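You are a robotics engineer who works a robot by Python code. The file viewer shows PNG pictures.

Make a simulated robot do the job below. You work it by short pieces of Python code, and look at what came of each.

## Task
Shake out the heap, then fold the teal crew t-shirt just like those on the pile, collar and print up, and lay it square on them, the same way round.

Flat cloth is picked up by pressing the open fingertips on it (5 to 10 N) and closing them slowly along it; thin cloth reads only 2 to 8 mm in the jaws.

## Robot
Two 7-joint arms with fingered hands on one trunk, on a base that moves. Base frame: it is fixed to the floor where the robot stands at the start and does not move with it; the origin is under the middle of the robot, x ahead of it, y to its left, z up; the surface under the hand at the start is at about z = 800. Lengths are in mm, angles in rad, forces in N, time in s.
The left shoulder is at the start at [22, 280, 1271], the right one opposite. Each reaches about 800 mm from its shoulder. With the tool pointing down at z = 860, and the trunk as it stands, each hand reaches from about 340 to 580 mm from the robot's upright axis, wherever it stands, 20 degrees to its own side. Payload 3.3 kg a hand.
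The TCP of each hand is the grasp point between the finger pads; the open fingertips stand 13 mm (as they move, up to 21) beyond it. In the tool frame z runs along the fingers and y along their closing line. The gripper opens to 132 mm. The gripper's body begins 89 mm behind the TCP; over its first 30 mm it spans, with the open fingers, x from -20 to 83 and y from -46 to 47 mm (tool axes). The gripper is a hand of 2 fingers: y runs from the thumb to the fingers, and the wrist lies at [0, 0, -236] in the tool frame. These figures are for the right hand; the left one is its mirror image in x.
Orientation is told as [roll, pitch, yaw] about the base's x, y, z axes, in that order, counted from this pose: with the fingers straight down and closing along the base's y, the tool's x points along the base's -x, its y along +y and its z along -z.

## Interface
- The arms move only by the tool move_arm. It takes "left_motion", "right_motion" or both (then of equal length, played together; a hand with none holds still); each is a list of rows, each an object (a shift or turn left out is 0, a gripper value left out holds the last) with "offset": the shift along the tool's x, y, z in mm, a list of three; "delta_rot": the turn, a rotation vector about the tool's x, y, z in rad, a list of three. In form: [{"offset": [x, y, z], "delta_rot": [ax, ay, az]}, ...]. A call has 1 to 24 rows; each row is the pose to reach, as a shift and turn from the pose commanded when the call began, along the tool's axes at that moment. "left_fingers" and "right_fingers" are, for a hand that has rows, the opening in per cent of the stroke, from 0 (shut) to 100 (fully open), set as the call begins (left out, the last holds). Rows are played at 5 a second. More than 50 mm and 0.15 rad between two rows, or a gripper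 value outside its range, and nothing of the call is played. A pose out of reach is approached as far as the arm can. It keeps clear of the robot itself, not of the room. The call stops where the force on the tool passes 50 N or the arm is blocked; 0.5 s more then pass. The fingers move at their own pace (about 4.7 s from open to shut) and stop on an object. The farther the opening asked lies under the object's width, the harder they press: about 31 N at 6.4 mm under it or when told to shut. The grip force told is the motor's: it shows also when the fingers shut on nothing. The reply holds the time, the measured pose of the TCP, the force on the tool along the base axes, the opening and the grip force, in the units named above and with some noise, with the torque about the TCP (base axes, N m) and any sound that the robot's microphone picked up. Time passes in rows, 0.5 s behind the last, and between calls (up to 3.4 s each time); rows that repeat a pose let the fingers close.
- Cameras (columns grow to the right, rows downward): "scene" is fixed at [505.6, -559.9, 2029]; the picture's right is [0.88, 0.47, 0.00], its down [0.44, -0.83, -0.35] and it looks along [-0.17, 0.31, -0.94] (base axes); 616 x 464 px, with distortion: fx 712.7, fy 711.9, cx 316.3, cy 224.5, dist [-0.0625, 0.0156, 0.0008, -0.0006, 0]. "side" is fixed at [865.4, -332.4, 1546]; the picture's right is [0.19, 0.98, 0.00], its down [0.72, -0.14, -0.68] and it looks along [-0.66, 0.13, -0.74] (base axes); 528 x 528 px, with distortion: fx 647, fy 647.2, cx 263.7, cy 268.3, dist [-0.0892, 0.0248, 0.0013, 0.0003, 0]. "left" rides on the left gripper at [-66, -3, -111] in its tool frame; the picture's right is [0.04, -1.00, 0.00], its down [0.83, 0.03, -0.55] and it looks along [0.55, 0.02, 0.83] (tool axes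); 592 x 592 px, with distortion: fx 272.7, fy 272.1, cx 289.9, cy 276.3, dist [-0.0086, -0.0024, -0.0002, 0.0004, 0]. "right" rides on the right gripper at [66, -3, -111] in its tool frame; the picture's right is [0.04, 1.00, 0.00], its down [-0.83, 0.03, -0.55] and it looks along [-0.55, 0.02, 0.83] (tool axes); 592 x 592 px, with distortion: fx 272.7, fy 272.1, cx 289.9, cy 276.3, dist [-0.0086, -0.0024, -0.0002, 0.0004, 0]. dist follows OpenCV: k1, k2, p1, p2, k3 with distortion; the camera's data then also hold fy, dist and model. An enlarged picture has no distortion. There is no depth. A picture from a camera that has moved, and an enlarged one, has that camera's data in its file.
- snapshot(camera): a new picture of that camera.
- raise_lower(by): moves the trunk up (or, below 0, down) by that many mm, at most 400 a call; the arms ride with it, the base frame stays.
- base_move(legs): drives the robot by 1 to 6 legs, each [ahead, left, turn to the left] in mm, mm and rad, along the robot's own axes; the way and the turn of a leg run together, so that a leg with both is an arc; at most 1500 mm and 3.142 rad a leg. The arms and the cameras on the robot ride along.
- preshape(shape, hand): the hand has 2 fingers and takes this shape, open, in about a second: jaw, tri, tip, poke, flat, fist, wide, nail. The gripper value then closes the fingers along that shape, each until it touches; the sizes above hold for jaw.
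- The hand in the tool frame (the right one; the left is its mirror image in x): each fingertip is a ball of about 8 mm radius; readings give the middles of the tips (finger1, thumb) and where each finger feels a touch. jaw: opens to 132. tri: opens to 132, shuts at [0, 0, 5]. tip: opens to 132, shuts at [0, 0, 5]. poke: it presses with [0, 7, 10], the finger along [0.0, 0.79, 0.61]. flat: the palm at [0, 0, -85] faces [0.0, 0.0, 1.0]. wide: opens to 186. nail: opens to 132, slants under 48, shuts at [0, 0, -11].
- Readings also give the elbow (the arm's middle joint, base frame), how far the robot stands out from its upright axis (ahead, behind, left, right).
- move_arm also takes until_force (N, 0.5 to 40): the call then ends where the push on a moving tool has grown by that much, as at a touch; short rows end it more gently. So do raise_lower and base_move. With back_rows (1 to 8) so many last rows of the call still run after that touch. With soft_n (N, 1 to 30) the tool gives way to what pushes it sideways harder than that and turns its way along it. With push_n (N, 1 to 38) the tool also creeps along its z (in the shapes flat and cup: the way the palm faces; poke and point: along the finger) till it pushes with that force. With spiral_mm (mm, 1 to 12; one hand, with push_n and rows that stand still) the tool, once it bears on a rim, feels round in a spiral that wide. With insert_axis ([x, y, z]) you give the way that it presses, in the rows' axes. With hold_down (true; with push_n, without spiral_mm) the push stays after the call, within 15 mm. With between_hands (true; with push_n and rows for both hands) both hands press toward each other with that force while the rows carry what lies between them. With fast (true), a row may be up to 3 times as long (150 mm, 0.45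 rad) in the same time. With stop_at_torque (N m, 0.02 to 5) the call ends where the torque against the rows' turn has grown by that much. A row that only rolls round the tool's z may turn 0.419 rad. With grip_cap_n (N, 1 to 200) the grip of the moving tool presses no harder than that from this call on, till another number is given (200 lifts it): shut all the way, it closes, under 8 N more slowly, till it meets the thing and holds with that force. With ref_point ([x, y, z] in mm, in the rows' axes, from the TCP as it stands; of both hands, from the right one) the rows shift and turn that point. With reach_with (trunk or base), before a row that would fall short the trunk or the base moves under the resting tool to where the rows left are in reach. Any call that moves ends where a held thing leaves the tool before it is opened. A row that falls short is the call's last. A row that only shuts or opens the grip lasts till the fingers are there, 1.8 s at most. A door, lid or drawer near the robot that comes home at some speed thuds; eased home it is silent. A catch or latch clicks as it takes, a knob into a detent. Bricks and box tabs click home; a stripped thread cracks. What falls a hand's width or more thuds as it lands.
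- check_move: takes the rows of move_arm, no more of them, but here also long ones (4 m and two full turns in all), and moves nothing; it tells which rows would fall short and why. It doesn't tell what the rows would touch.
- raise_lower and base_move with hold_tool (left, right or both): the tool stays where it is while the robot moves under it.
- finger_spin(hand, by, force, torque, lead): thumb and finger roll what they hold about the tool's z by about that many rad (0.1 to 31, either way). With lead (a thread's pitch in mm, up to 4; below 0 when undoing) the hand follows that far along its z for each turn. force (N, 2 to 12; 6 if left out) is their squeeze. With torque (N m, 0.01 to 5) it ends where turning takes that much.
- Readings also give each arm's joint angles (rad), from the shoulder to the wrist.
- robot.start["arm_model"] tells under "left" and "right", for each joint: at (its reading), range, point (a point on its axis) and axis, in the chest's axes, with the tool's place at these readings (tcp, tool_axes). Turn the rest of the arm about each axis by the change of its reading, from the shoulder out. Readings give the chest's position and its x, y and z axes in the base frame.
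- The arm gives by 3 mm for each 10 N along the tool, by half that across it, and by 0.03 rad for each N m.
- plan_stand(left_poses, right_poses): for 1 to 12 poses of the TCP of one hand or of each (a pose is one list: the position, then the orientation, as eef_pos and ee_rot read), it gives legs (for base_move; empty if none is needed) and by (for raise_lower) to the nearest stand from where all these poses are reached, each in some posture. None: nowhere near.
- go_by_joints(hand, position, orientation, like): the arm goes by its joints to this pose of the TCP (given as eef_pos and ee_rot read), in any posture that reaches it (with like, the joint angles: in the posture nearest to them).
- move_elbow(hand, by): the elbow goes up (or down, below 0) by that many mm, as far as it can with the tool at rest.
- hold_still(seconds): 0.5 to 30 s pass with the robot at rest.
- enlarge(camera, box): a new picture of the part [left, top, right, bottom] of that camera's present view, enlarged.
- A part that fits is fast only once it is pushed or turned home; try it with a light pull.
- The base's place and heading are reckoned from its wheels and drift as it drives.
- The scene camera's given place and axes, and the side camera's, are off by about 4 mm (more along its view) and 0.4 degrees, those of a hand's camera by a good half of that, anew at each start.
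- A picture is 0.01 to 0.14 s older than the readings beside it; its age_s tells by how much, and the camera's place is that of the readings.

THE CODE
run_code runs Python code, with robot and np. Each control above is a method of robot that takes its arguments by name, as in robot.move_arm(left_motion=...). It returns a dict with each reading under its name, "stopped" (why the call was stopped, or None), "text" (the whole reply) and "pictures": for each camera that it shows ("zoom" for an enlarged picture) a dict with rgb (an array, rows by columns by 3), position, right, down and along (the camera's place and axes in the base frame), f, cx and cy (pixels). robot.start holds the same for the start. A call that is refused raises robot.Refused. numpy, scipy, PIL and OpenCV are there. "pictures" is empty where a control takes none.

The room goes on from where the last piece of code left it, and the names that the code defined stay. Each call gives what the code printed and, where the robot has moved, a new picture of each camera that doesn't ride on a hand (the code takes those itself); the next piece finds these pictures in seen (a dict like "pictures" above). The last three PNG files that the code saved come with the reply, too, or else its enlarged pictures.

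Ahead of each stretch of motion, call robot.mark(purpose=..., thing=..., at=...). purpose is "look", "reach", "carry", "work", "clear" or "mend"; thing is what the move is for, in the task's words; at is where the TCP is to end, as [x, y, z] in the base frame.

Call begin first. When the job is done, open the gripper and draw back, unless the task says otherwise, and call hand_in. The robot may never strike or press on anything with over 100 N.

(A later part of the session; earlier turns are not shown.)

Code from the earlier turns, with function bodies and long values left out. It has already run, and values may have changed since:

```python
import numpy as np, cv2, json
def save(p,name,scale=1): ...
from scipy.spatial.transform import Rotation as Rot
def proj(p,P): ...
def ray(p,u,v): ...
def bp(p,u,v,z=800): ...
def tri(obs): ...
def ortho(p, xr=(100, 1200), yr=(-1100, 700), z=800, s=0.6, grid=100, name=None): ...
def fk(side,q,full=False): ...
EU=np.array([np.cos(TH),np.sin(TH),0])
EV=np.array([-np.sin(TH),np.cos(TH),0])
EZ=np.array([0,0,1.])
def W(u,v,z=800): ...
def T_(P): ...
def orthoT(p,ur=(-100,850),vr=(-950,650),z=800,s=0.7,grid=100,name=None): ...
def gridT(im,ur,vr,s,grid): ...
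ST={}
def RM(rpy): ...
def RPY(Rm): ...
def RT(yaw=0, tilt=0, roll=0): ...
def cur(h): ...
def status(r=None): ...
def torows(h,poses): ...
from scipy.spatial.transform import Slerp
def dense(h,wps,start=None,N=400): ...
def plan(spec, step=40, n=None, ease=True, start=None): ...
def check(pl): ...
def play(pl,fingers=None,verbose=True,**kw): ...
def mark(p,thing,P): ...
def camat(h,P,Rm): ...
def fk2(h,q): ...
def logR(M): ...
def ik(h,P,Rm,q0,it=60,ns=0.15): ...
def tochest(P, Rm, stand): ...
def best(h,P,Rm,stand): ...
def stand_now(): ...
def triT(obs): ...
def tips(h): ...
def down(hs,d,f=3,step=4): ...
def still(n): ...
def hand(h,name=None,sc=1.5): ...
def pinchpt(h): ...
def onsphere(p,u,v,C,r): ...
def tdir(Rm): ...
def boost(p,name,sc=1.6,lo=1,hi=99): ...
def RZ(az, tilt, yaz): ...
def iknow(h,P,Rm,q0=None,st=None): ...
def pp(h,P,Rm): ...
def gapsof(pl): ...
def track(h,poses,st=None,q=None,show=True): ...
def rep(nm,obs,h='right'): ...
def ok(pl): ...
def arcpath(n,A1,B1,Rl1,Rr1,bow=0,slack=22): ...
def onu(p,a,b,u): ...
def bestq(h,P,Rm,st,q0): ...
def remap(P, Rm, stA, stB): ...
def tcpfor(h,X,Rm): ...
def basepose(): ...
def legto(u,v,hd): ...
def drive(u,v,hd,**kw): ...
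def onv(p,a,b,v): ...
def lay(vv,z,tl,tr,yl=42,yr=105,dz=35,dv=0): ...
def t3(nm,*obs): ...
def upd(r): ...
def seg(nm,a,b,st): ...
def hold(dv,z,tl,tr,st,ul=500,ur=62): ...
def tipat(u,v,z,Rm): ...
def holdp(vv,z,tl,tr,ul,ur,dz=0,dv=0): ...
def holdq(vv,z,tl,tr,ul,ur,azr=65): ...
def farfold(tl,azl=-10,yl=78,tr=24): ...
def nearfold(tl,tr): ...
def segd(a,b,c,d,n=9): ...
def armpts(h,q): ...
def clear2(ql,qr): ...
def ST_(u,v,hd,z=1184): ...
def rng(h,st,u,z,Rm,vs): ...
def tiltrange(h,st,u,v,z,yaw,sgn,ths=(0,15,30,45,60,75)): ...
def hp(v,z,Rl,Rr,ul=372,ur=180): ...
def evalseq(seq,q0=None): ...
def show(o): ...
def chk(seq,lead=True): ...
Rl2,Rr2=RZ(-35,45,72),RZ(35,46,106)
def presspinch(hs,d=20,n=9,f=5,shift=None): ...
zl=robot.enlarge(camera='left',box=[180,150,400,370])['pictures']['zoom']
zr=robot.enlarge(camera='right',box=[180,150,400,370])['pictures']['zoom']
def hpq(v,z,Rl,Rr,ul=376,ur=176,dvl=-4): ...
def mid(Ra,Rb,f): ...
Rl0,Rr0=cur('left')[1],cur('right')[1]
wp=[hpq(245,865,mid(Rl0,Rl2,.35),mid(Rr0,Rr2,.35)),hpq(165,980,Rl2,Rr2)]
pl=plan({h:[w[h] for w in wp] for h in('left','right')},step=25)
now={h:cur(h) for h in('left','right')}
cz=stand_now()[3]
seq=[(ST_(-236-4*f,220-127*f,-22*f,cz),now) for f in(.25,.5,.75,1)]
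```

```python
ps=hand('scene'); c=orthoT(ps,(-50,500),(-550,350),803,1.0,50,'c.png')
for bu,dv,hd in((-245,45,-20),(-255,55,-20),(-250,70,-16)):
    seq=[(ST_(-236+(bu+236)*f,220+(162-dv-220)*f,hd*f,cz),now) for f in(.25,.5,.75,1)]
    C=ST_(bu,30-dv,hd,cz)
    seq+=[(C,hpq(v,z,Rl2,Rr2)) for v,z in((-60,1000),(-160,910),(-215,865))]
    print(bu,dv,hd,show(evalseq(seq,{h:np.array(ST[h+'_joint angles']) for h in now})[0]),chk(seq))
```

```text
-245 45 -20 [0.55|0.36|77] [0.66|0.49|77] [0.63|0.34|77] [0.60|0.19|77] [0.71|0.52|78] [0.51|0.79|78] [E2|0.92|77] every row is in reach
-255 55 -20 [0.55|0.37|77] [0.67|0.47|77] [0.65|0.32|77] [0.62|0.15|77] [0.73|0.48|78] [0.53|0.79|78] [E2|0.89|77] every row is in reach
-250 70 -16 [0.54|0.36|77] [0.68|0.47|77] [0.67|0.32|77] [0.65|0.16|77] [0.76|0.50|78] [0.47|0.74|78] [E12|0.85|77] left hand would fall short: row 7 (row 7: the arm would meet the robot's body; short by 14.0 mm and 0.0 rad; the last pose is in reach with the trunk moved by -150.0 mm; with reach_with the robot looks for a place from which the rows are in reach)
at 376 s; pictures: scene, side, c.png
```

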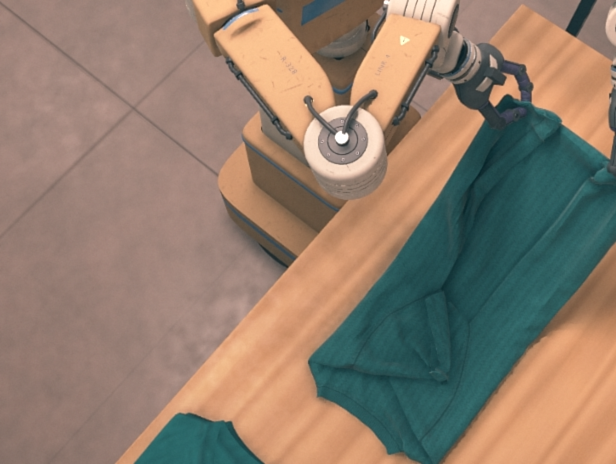

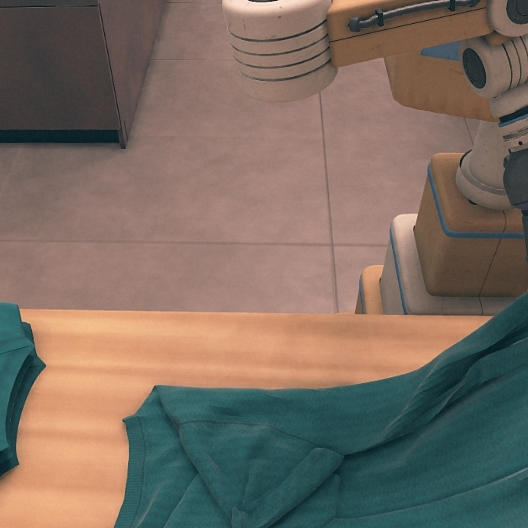

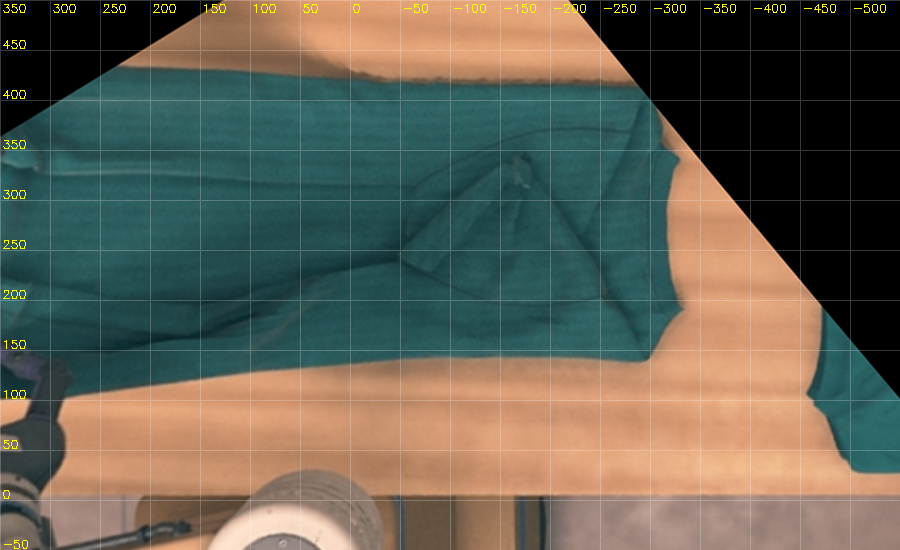

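```python
drive(-250,112,-20,hold_tool='both'); status()
b=basepose(); hv=np.mean([T_(pinchpt(h))[1] for h in('left','right')]); hu=np.mean([T_(pinchpt(h))[0] for h in('left','right')])
print(hv,hu)
if ST['stopped'] is None:
    drive(b[0]+(273-hu),b[1]+(5-hv),b[2]); status()
    print(T_(pinchpt('left')).round(0),T_(pinchpt('right')).round(0))
    ps=hand('scene'); pr=hand('right','b.png'); c=orthoT(ps,(-50,500),(-550,350),803,1.0,50,'c.png')
```

```text
base [-247.2  111.7  -19.9] None
left uvz [ 372.6  175.  1076.2] rpyT [-21.6 -40.2  -2.4] F [-0.8, 0.3, -0.3] gap 6.1 gf 30.5 q [1.901, 0.822, -1.96, 1.826, -0.775, -0.351, -2.061]
right uvz [ 172.6  171.5 1075.5] rpyT [ 25.3 -40.   -0.1] F [0.3, -0.2, -0.8] gap 13.1 gf 31.1 q [1.497, -0.237, -1.4, 1.531, -1.093, -0.616, 1.023]
t 379.7 stopped None base [97.4, 94.0, -0.55] chest [102.4, 92.9, 1279.8]
171.7855389598936 273.20215072992585
base [-243.6  -52.2  -19. ] None
left uvz [ 373.8    7.4 1076.3] rpyT [-21.5 -40.2  -2.4] F [-1.0, 0.2, -0.2] gap 6.1 gf 31.2 q [1.901, 0.82, -1.96, 1.827, -0.777, -0.353, -2.061]
right uvz [ 174.1    3.5 1075.3] rpyT [ 25.4 -40.   -0.3] F [0.2, 0.3, -0.5] gap 13.1 gf 30.6 q [1.496, -0.236, -1.4, 1.534, -1.093, -0.618, 1.023]
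t 381.7 stopped None base [67.8, -67.3, -0.535] chest [69.9, -72.0, 1279.8]
[ 374.    1. 1076.] [ 175.    7. 1074.]
at 382 s; pictures: scene, side, b.png, c.png
```

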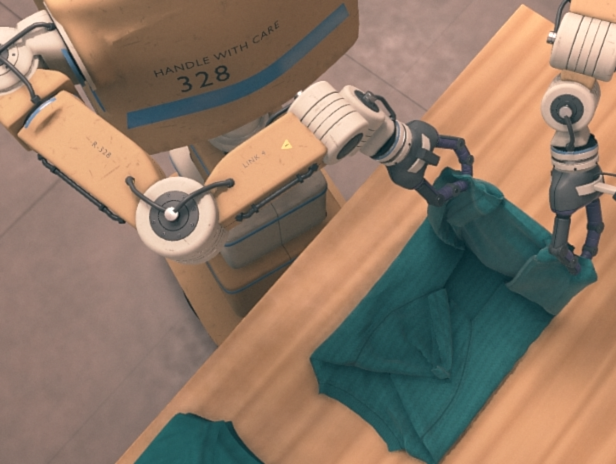

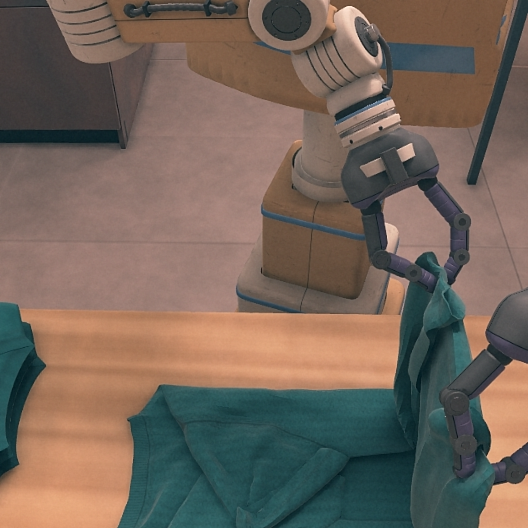

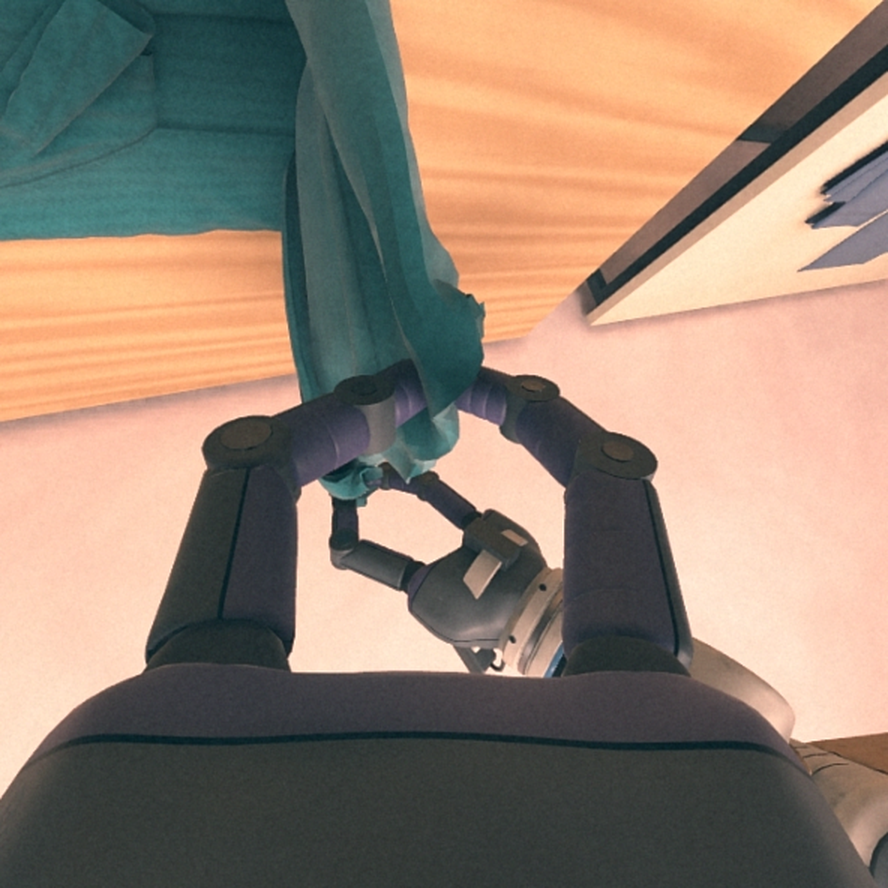

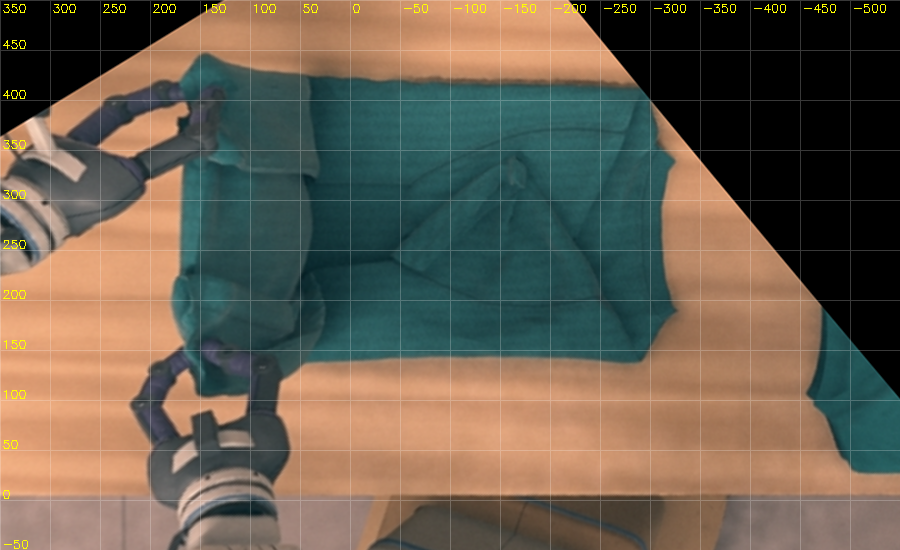

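```python
def hq(v,z,Rl,Rr,ul=374,ur=174,dvl=-3): return {'left':tcpfor('left',W(ul,v+dvl,z),Rl),'right':tcpfor('right',W(ur,v,z),Rr)}
Rl3,Rr3=RZ(-38,46,72),RZ(42,44,106)
wp=[hq(-110,985,mid(Rl2,Rl3,.5),mid(Rr2,Rr3,.5)),hq(-232,868,Rl3,Rr3)]
pl=plan({h:[w[h] for w in wp] for h in('left','right')},step=26)
if ok(pl):
    play(pl)
    ps=hand('scene'); pL=hand('left','a.png'); c=orthoT(ps,(-50,500),(-550,350),810,1.0,50,'c.png')
    zs=robot.enlarge(camera='scene',box=[280,200,580,464])['pictures']['zoom']; save(zs,'b.png',1.5)
```

```text
14 rows; every row is in reach
left fingertips at the last pose, as now bent (base frame): [[639.0, -366.0, 865.0], [631.0, -379.0, 872.0]]
right fingertips at the last pose, as now bent (base frame): [[440.0, -320.0, 872.0], [441.0, -338.0, 865.0]]
left uvz [ 373.5 -229.3  869.5] rpyT [-25.4 -39.7  -1.1] F [-0.8, 0.5, -0.1] gap 6.1 gf 30.7 q [1.258, -0.117, -2.021, 0.578, -0.36, -0.236, -2.211]
right uvz [ 174.4 -236.   869.7] rpyT [ 28.5 -35.2  -1.2] F [0.3, 0.3, -0.3] gap 13.1 gf 30.9 q [1.089, 0.468, -1.611, 1.529, -0.473, -0.258, 0.244]
t 387.0 stopped None base [67.8, -67.2, -0.535] chest [68.9, -74.0, 1280.1]
at 389 s; pictures: scene, side, a.png, c.png, b.png
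```

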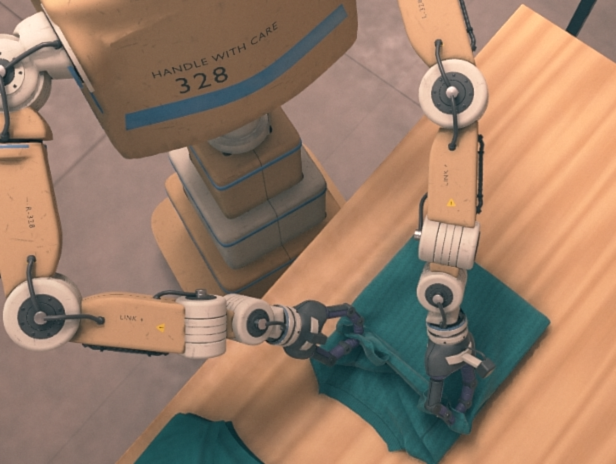

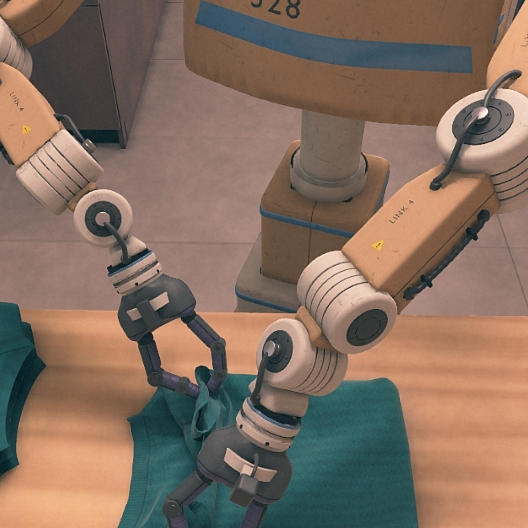

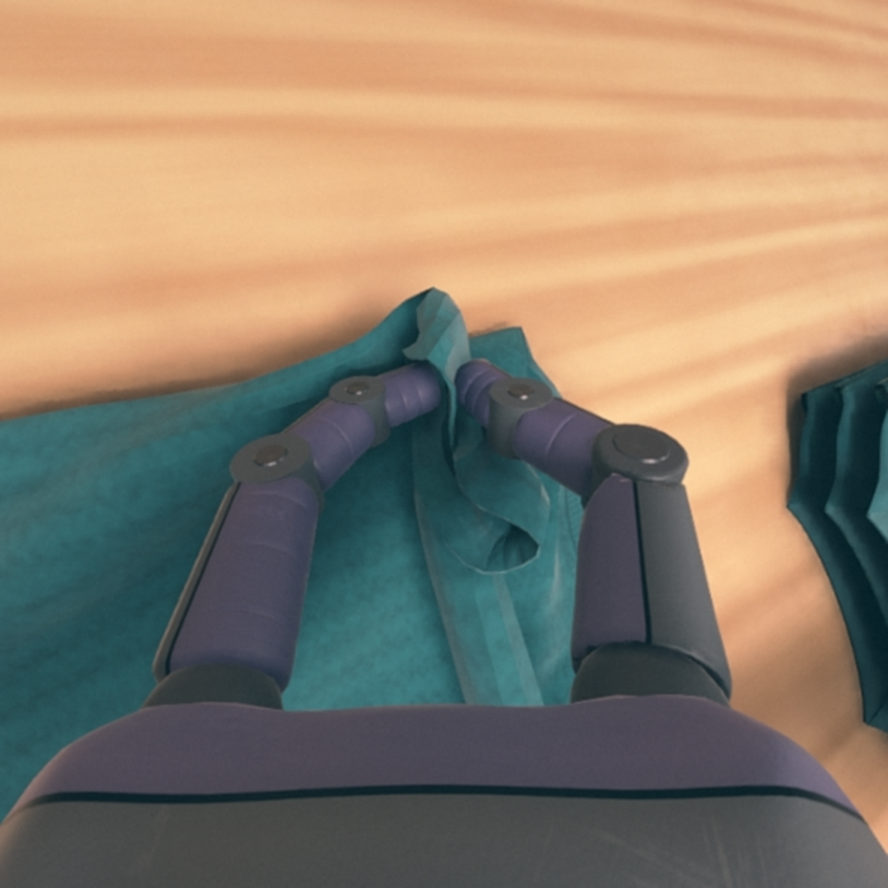

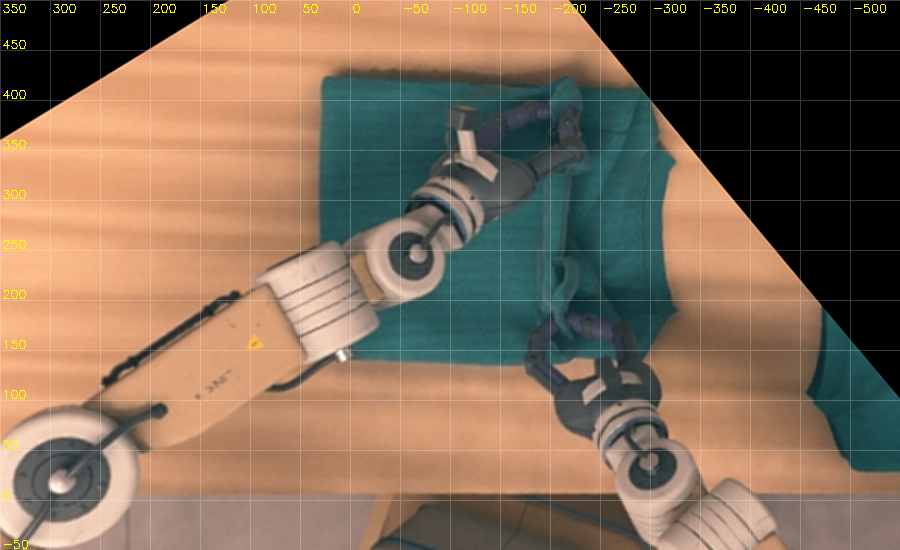

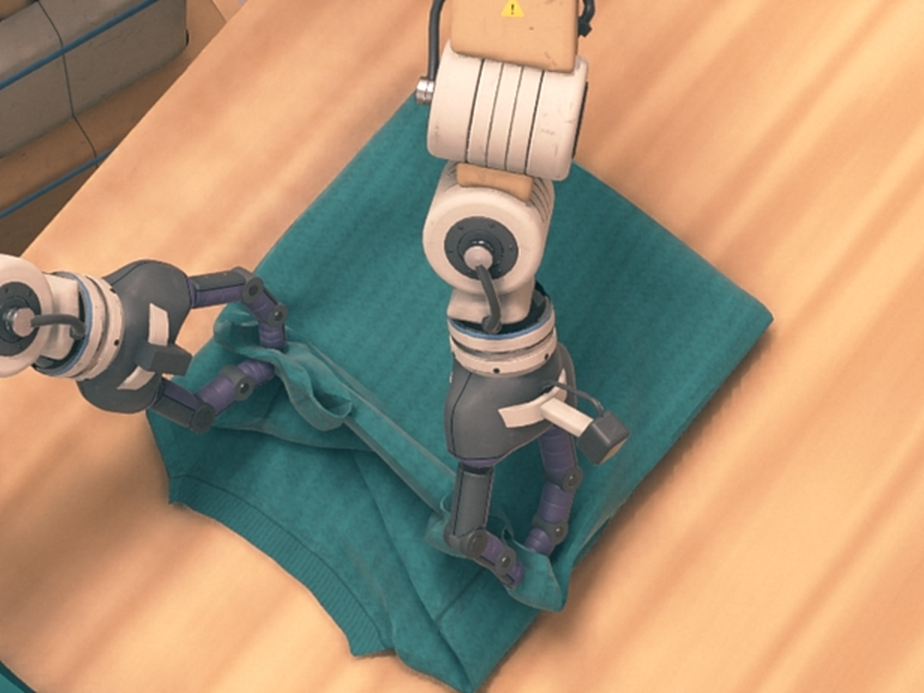

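```python
r=upd(robot.raise_lower(by=-96,hold_tool='both')); status()
Rl4,Rr4=RZ(-34,42,74),RZ(18,34,100)
wp=[hq(-266,836,Rl4,Rr4,ul=372,ur=173,dvl=0)]
pl=plan({h:[w[h] for w in wp] for h in('left','right')},step=14)
if ok(pl):
    play(pl)
    ps=hand('scene'); pL=hand('left','a.png'); c=orthoT(ps,(50,480),(-450,150),815,1.5,50,'c.png')
    zs=robot.enlarge(camera='scene',box=[280,200,580,464])['pictures']['zoom']; save(zs,'b.png',1.5)
```

```text
left uvz [ 372.6 -228.5  870.5] rpyT [-25.4 -39.7  -1.1] F [-0.6, 0.3, -0.2] gap 6.1 gf 31.1 q [1.527, 0.047, -1.911, 1.014, -0.592, -0.379, -2.075]
right uvz [ 174.1 -236.6  870.6] rpyT [ 28.5 -35.2  -1.3] F [0.1, 0.2, -0.2] gap 13.1 gf 30.5 q [1.304, 0.536, -1.529, 1.773, -0.709, -0.3, 0.508]
t 394.5 stopped None base [67.8, -67.2, -0.535] chest [72.3, -76.0, 1184.5]
9 rows; every row is in reach
left fingertips at the last pose, as now bent (base frame): [[632.0, -395.0, 832.0], [623.0, -410.0, 837.0]]
right fingertips at the last pose, as now bent (base frame): [[433.0, -352.0, 835.0], [432.0, -370.0, 834.0]]
left uvz [ 372.3 -261.5  835.4] rpyT [-19.9 -37.8  -3.8] F [-0.6, 0.5, 0.2] gap 6.1 gf 30.9 q [1.401, -0.295, -1.967, 0.382, -0.62, -0.138, -2.204]
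right uvz [ 172.  -269.3  837.1] rpyT [  6.2 -33.6   6.7] F [0.4, 0.5, 0.5] gap 12.5 gf 30.8 q [1.368, 0.4, -1.62, 1.758, -0.935, -0.579, 0.642]
t 396.9 stopped None base [67.8, -67.2, -0.535] chest [72.2, -76.0, 1184.6]
at 397 s; pictures: scene, side, a.png, c.png, b.png
```

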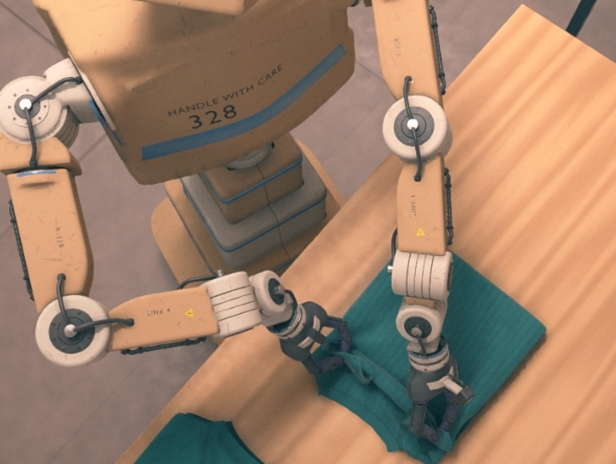

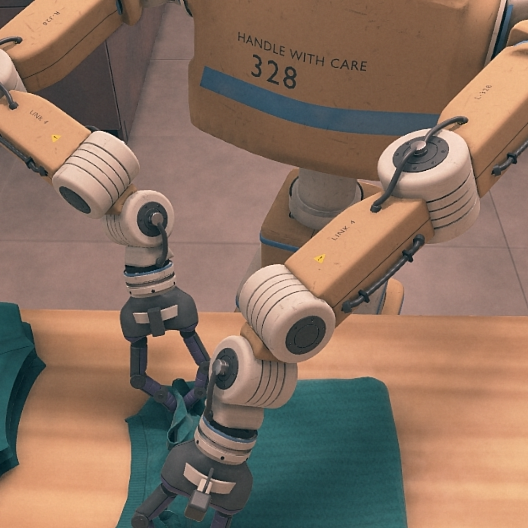

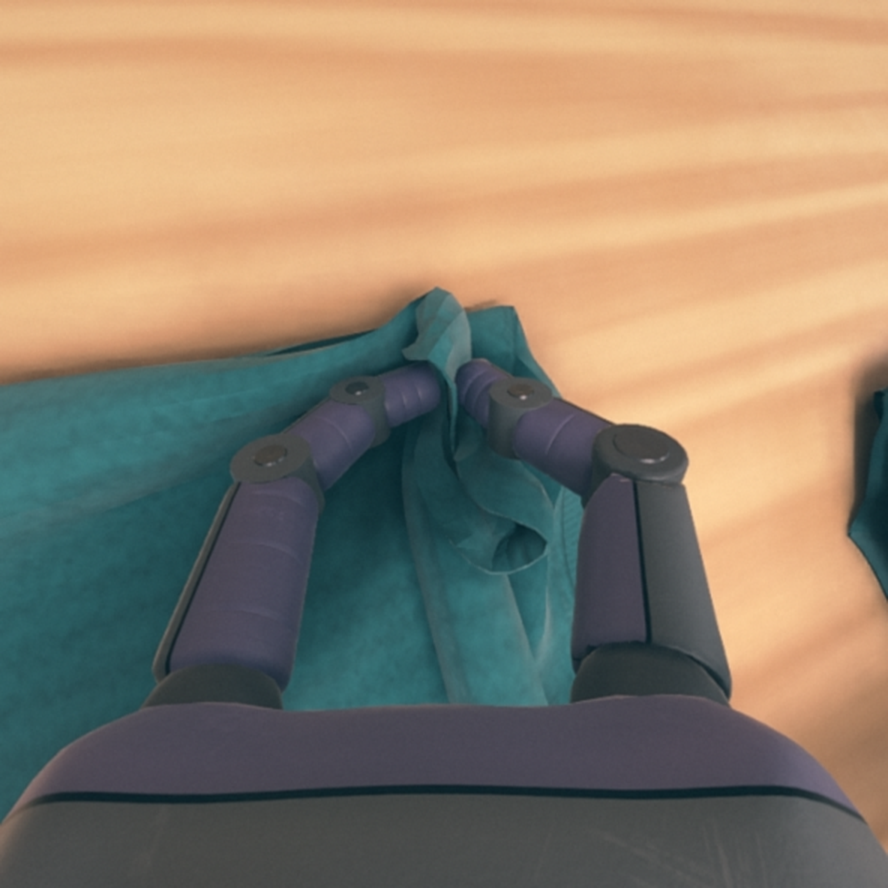

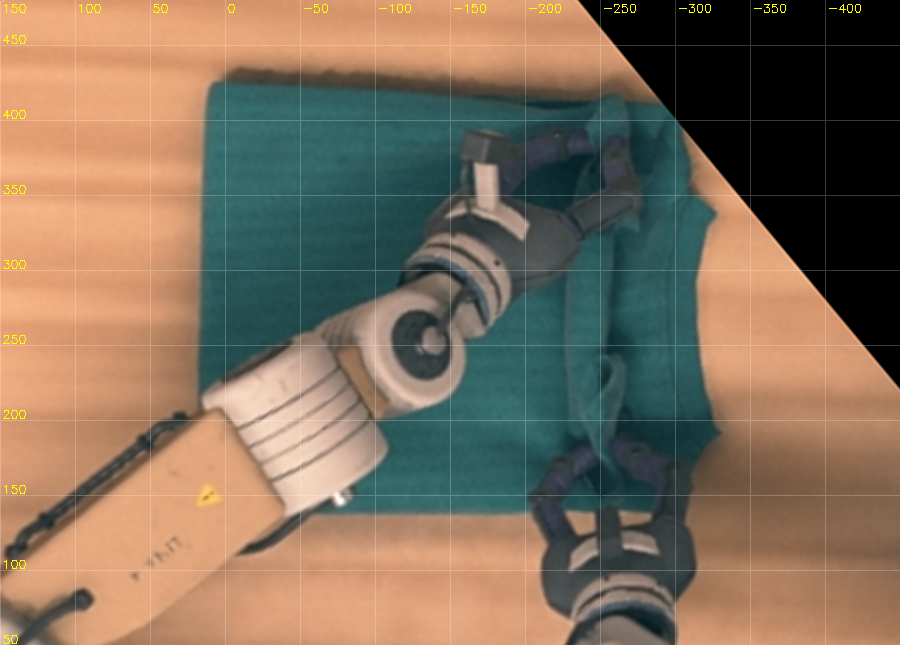

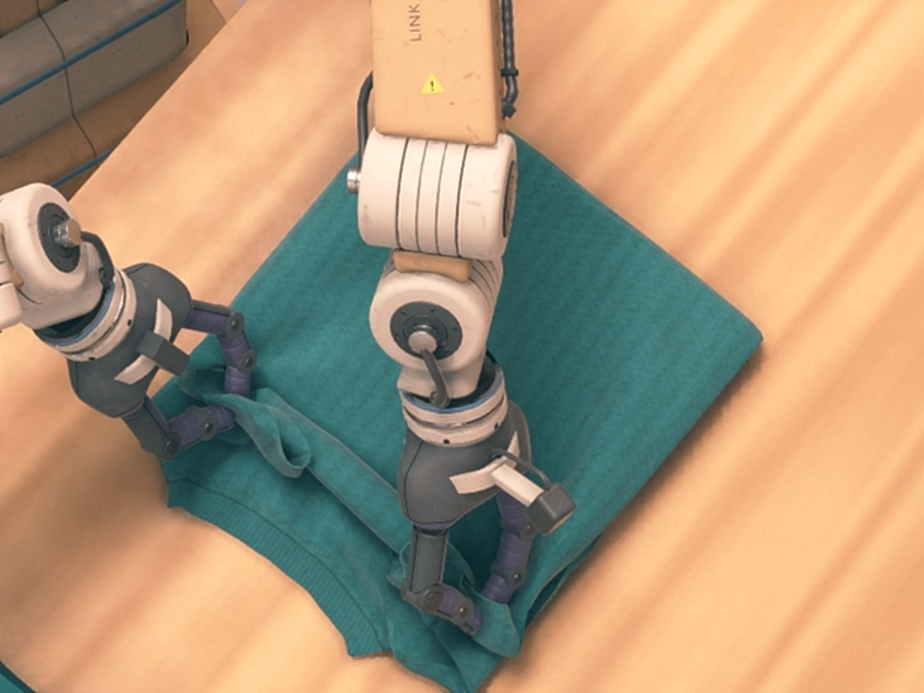

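```python
Pl,Rl=cur('left'); Pr,Rr=cur('right')
mark('clear','hem of the t-shirt',Pr-EV*50)
pl={'left':[(Pl+EV*2*min(i+1,3),Rl) for i in range(5)],'right':[(Pr+(EV*2-EZ*1.5)*min(i+1,3),Rr) for i in range(5)]}
play(pl,fingers={'left':36,'right':36})
print(tips('left'),tips('right'))
ps=hand('scene'); pL=hand('left','a.png'); pr=hand('right','c.png')
zs=robot.enlarge(camera='scene',box=[290,300,490,464])['pictures']['zoom']; save(zs,'b.png',1.5)
```

```text
left uvz [ 372.3 -254.8  835.8] rpyT [-19.9 -37.9  -3.6] F [-0.8, 0.1, 0.1] gap 34.9 gf 4.0 q [1.426, -0.225, -1.953, 0.522, -0.623, -0.199, -2.171]
right uvz [ 172.2 -263.3  832. ] rpyT [  6.2 -33.6   6.7] F [0.2, 0.4, 0.1] gap 36.2 gf 4.1 q [1.356, 0.38, -1.625, 1.745, -0.927, -0.593, 0.641]
t 398.7 stopped None base [67.8, -67.2, -0.535] chest [72.1, -76.2, 1184.5]
[[ 378.2 -237.5  828.5]
 [ 368.  -277.5  839.5]] [[ 171.  -244.3  831.3]
 [ 178.5 -287.   827.6]]
at 399 s; pictures: scene, side, a.png, c.png, b.png
```

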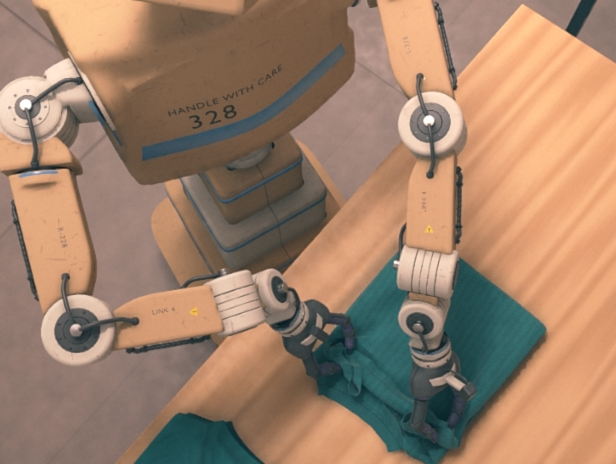

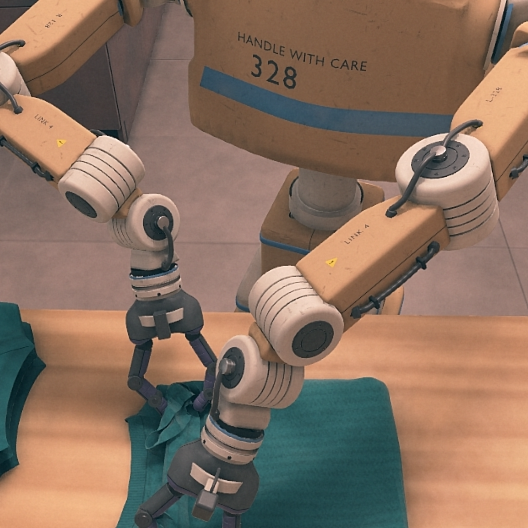

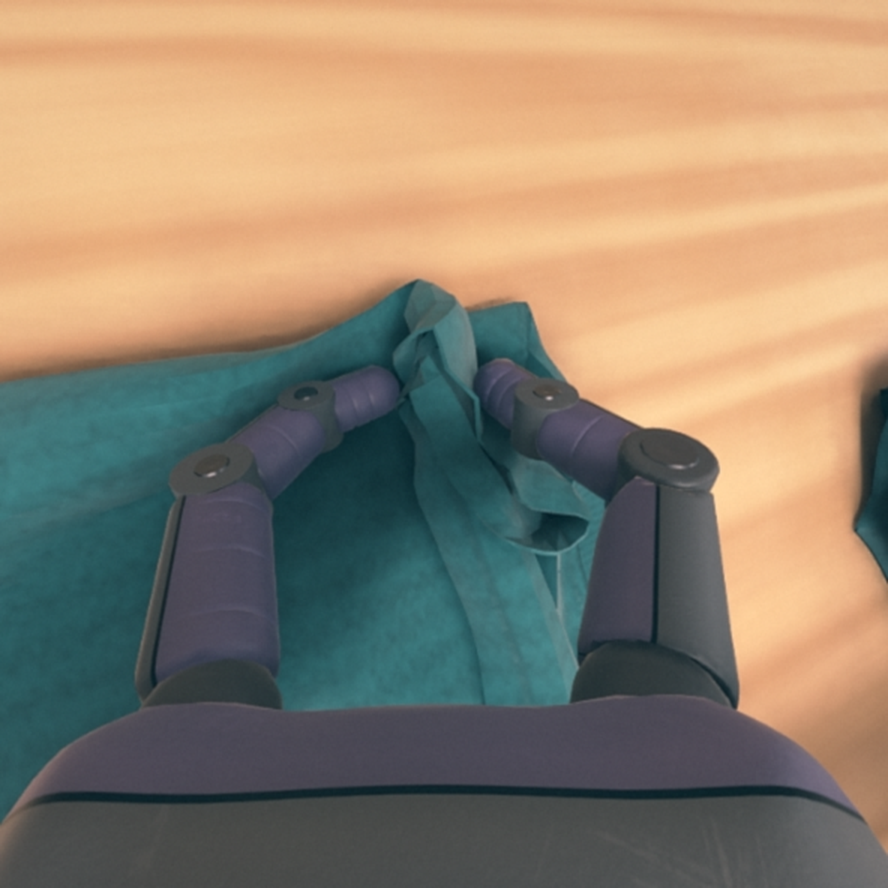

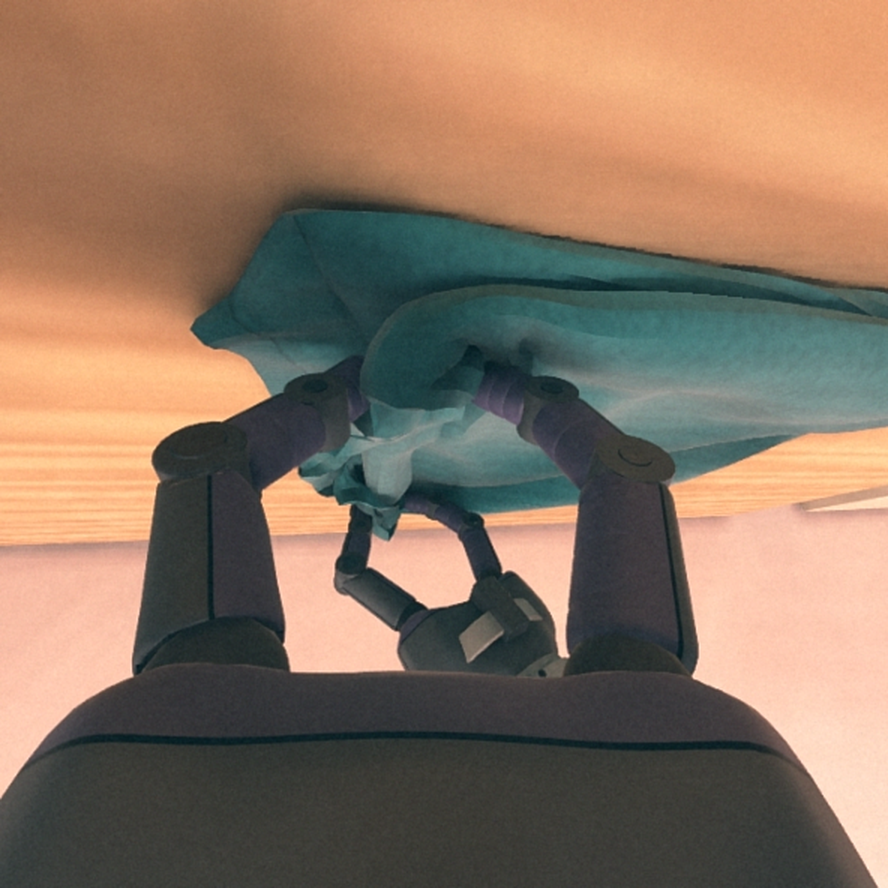

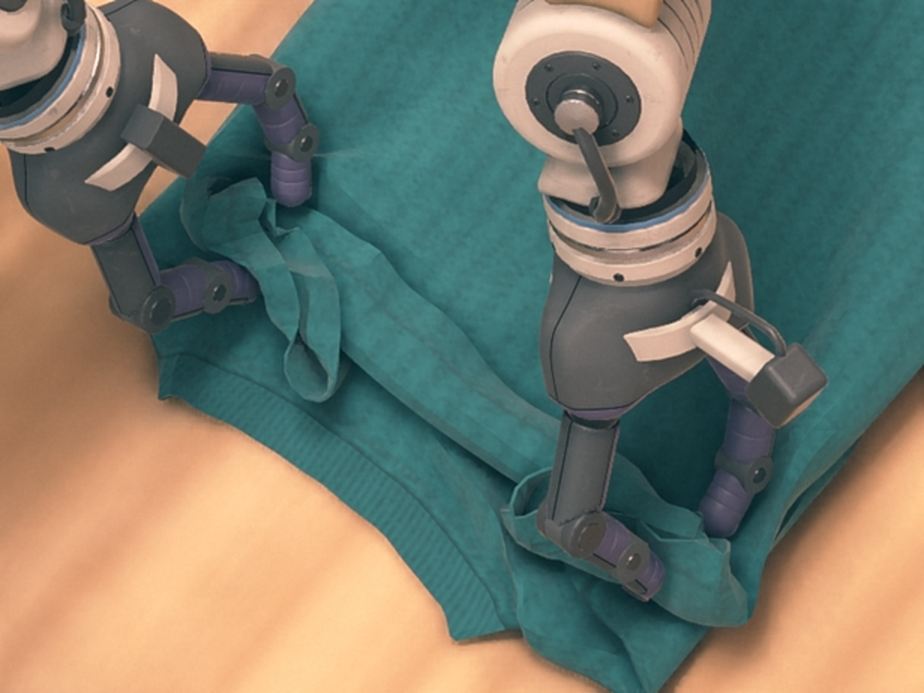

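```python
Pl,Rl=cur('left'); Pr,Rr=cur('right')
Rl5=RZ(-42,50,72)
path=[(16,2),(34,13),(56,16),(66,40)]
spec={'left':[(Pl-EV*a+EZ*(b+3*f),mid(Rl,Rl5,f)) for (a,b),f in zip(path,(.4,.75,1,1))],'right':[(Pr-EV*a+EZ*b,Rr) for a,b in path]}
pl=plan(spec,step=9)
if ok(pl):
    play(pl)
    ps=hand('scene'); pL=hand('left','a.png'); pr=hand('right','c.png')
    zs=robot.enlarge(camera='scene',box=[290,280,510,464])['pictures']['zoom']; save(zs,'b.png',1.5)
```

```text
12 rows; left hand would fall short: row 8, 9, 10, 11, 12 (row 8: the arm is stretched; short by 11.0 mm and 0.017 rad; the last pose is in reach with the trunk moved by -50.0 mm; with reach_with the robot looks for a place from which the rows are in reach)
left fingertips at the last pose, as now bent (base frame): [[628.0, -442.0, 867.0], [609.0, -474.0, 886.0]]
right fingertips at the last pose, as now bent (base frame): [[422.0, -403.0, 870.0], [420.0, -446.0, 866.0]]
at 399 s; pictures: scene, side
```

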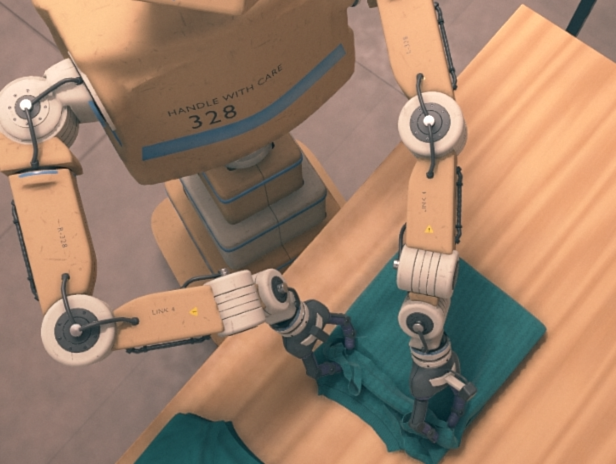

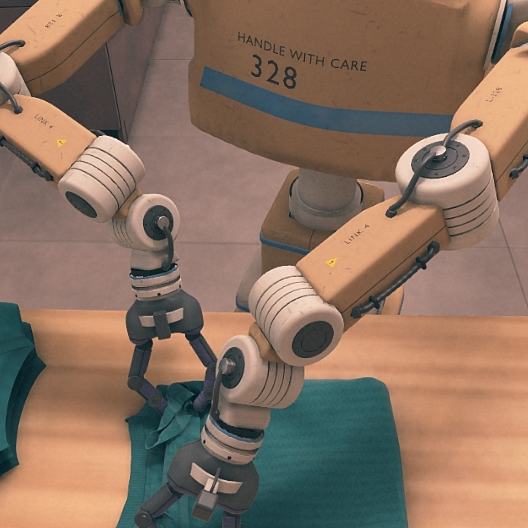

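```python
def gp(v,z,tl,tr,ul=385,ur=160,yl=90,yr=-90): return {'left':tipat(ul,v,z,RT(yl,tl)),'right':tipat(ur,v,z,RT(yr,-tr))}
res=[]
for hd,bu in((-10,-180),(-20,-190),(-20,-220),(-30,-210)):
    for dv in(0,60,120,180):
        st=ST_(bu,-294-dv,hd,1184)
        Ls={t:best('left',*gp(-294,812,t,0)['left'],st) for t in(0,15,25,35)}
        Rs={t:best('right',*gp(-294,812,0,t)['right'],st) for t in(30,45,55,65)}
        print(hd,bu,dv,'L',{t:('E' if a[1]>2 else round(float(a[2]),2)) for t,a in Ls.items()},'R',{t:('E' if a[1]>2 else round(float(a[2]),2)) for t,a in Rs.items()},int(clear2(Ls[15][0],Rs[55][0])))
```

```text
-10 -180 0 L {0: 'E', 15: 'E', 25: 'E', 35: 'E'} R {30: 0.32, 45: 0.55, 55: 0.7, 65: 0.78} 104
-10 -180 60 L {0: 0.25, 15: 'E', 25: 'E', 35: 'E'} R {30: 0.33, 45: 0.51, 55: 0.59, 65: 0.62} 113
-10 -180 120 L {0: 0.35, 15: 0.28, 25: 'E', 35: 'E'} R {30: 0.11, 45: 0.32, 55: 0.4, 65: 0.45} 93
-10 -180 180 L {0: 0.29, 15: 0.28, 25: 0.26, 35: 'E'} R {30: 'E', 45: 0.1, 55: 0.2, 65: 0.25} 82
-20 -190 0 L {0: 0.33, 15: 'E', 25: 'E', 35: 'E'} R {30: 0.26, 45: 0.43, 55: 0.48, 65: 0.5} 111
-20 -190 60 L {0: 0.33, 15: 0.26, 25: 0.2, 35: 'E'} R {30: 0.06, 45: 0.25, 55: 0.32, 65: 0.35} 107
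-20 -190 120 L {0: 0.34, 15: 0.04, 25: 0.21, 35: 0.19} R {30: 'E', 45: 0.04, 55: 0.13, 65: 0.17} 56
-20 -190 180 L {0: 0.33, 15: 0.19, 25: 0.0, 35: 0.19} R {30: 'E', 45: 'E', 55: 'E', 65: 'E'} 160
-20 -220 0 L {0: 0.27, 15: 'E', 25: 'E', 35: 'E'} R {30: 0.16, 45: 0.33, 55: 0.38, 65: 0.38} 102
-20 -220 60 L {0: 0.38, 15: 0.17, 25: 'E', 35: 'E'} R {30: 'E', 45: 0.14, 55: 0.21, 65: 0.23} 107
-20 -220 120 L {0: 0.26, 15: 0.29, 25: 0.31, 35: 'E'} R {30: 'E', 45: 'E', 55: 0.0, 65: 0.02} 91
-20 -220 180 L {0: 0.33, 15: 0.21, 25: 0.24, 35: 0.24} R {30: 'E', 45: 'E', 55: 'E', 65: 'E'} 104
-30 -210 0 L {0: 0.34, 15: 0.25, 25: 0.17, 35: 'E'} R {30: 'E', 45: 0.04, 55: 0.08, 65: 0.06} 117
-30 -210 60 L {0: 0.34, 15: 0.12, 25: 0.2, 35: 0.16} R {30: 'E', 45: 'E', 55: 'E', 65: 'E'} 144
-30 -210 120 L {0: 0.33, 15: 0.19, 25: 0.04, 35: 0.19} R {30: 'E', 45: 'E', 55: 'E', 65: 'E'} 188
-30 -210 180 L {0: 0.31, 15: 0.19, 25: 0.1, 35: 'E'} R {30: 'E', 45: 'E', 55: 'E', 65: 'E'} 214
at 399 s; pictures: none, as the robot has not moved
```

```python
now={h:cur(h) for h in('left','right')}; q0={h:np.array(ST[h+'_joint angles']) for h in now}
seq=[(ST_(-243+23*f,-52-128*f,-19-f,1184.5),now) for f in(.5,1)]
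print(show(evalseq(seq,q0)[0])); t=chk(seq); print(t)
if 'every row' in t:
    drive(-220,-180,-20,hold_tool='both'); status(); print(tips('left'),tips('right'))
    pL=hand('left','a.png'); pr=hand('right','c.png')
```

```text
[0.53|0.55|85] [0.77|0.38|85]
every row is in reach
base [-227.2 -188.1  -20.7] None
left uvz [ 369.4 -254.8  836.2] rpyT [-20.1 -38.   -3.6] F [-0.3, 0.0, 0.1] gap 28.8 gf 0.6 q [1.543, 0.38, -1.972, 1.484, -0.607, -0.559, -2.021]
right uvz [ 170.4 -264.6  832.2] rpyT [  6.2 -33.5   6.6] F [0.0, 0.2, 0.1] gap 27.5 gf 0.5 q [1.332, -0.026, -1.627, 1.637, -1.119, -0.745, 0.949]
t 402.6 stopped None base [56.4, -203.7, -0.564] chest [66.7, -205.8, 1183.5]
[[ 378.4 -237.7  827.2]
 [ 365.7 -276.4  839.3]] [[ 170.4 -244.5  829.7]
 [ 175.7 -285.5  827. ]]
at 403 s; pictures: scene, side, a.png, c.png
```

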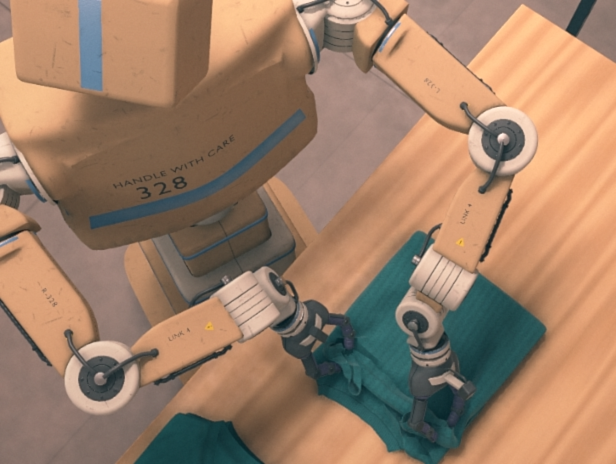

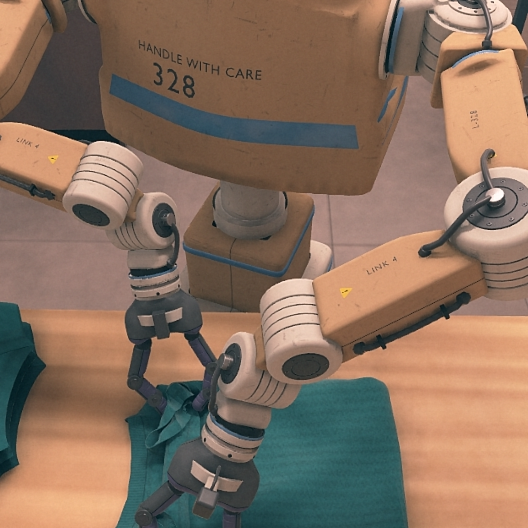

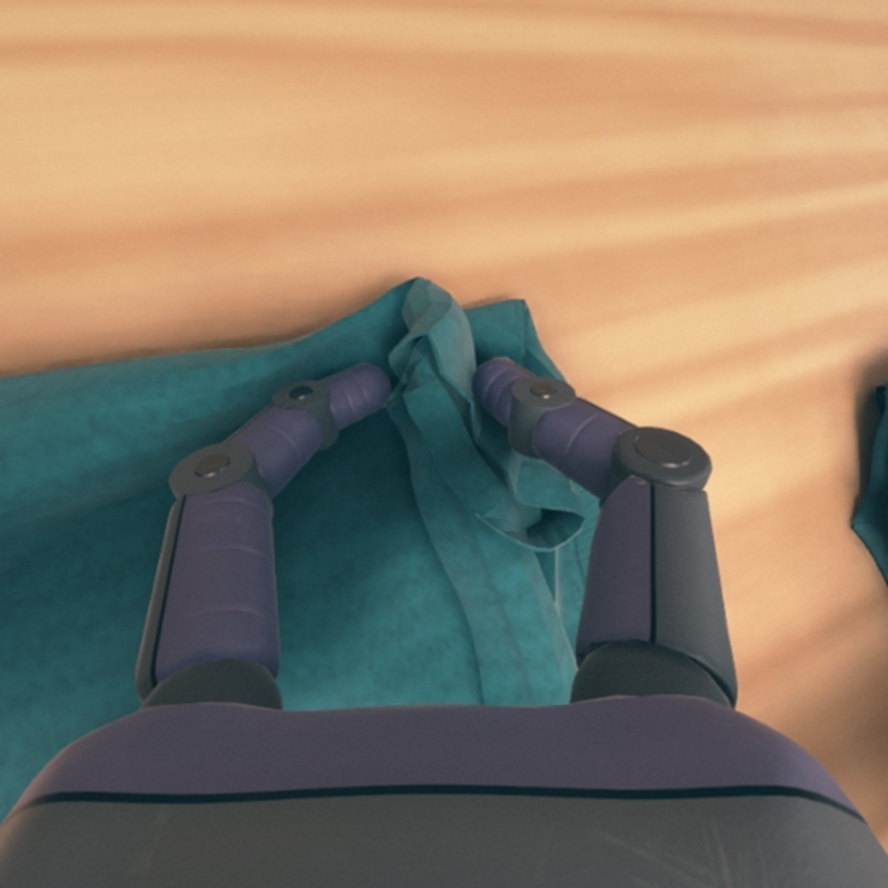

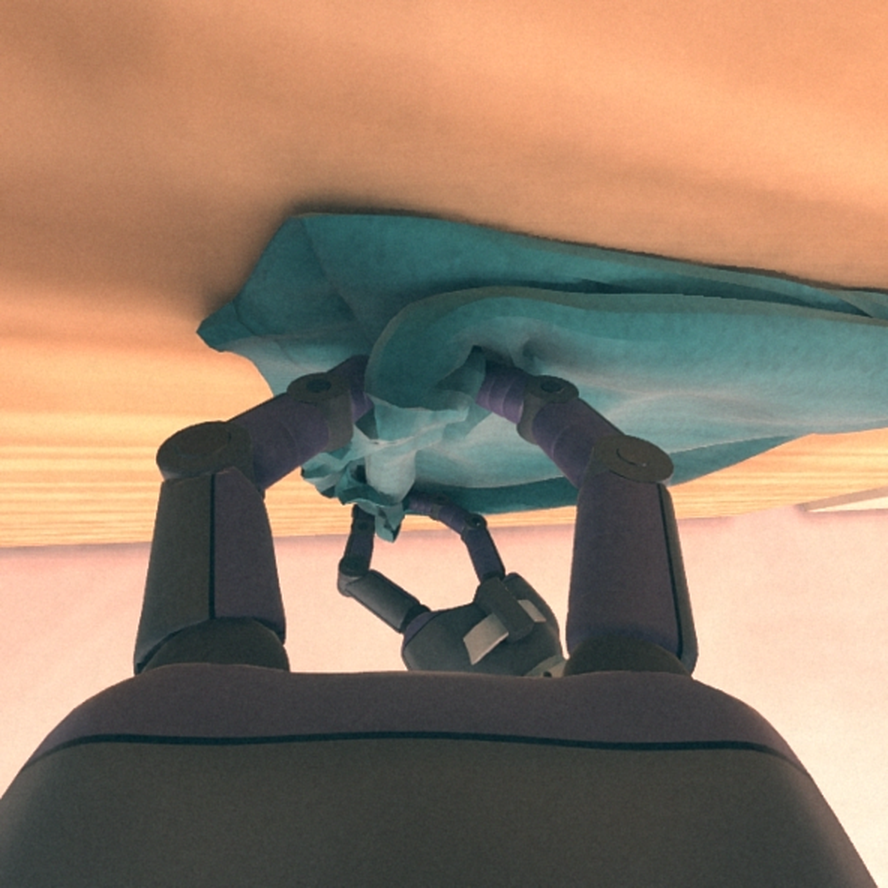

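```python
Pl,Rl=cur('left'); Pr,Rr=cur('right')
path=[(14,0),(34,4),(52,11),(72,11),(84,18)]
spec={'left':[(Pl-EV*a+EZ*(b+3*f),Rl) for (a,b),f in zip(path,(.6,1,1,1,1))],'right':[(Pr-EV*a+EZ*b,Rr) for a,b in path]}
pl=plan(spec,step=7)
mark('work','hem of the t-shirt',pl['right'][-1][0])
if ok(pl):
    play(pl,fingers={'left':42,'right':42})
    print(tips('left'),tips('right'))
    ps=hand('scene'); pL=hand('left','a.png'); pr=hand('right','c.png')
    zs=robot.enlarge(camera='scene',box=[290,280,510,464])['pictures']['zoom']; save(zs,'b.png',1.5)
```

```text
14 rows; every row is in reach
left fingertips at the last pose, as now bent (base frame): [[622.0, -459.0, 847.0], [602.0, -495.0, 859.0]]
right fingertips at the last pose, as now bent (base frame): [[416.0, -423.0, 848.0], [414.0, -464.0, 845.0]]
left uvz [ 369.4 -341.6  855.9] rpyT [-20.  -38.   -3.8] F [-0.5, 0.2, -0.4] gap 54.7 gf 0.2 q [1.538, 0.093, -1.899, 1.155, -0.716, -0.464, -1.991]
right uvz [ 170.  -349.5  850.3] rpyT [  6.2 -33.5   6.4] F [0.2, -0.1, 0.0] gap 55.7 gf 0.2 q [1.374, 0.251, -1.58, 1.819, -1.103, -0.665, 0.855]
t 406.2 stopped None base [56.4, -203.6, -0.564] chest [66.3, -207.1, 1183.5]
[[ 381.9 -309.7  842.6]
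 [ 362.4 -376.9  862.2]] [[ 166.4 -312.5  849.4]
 [ 178.  -383.7  843.5]]
at 406 s; pictures: scene, side, a.png, c.png, b.png
```

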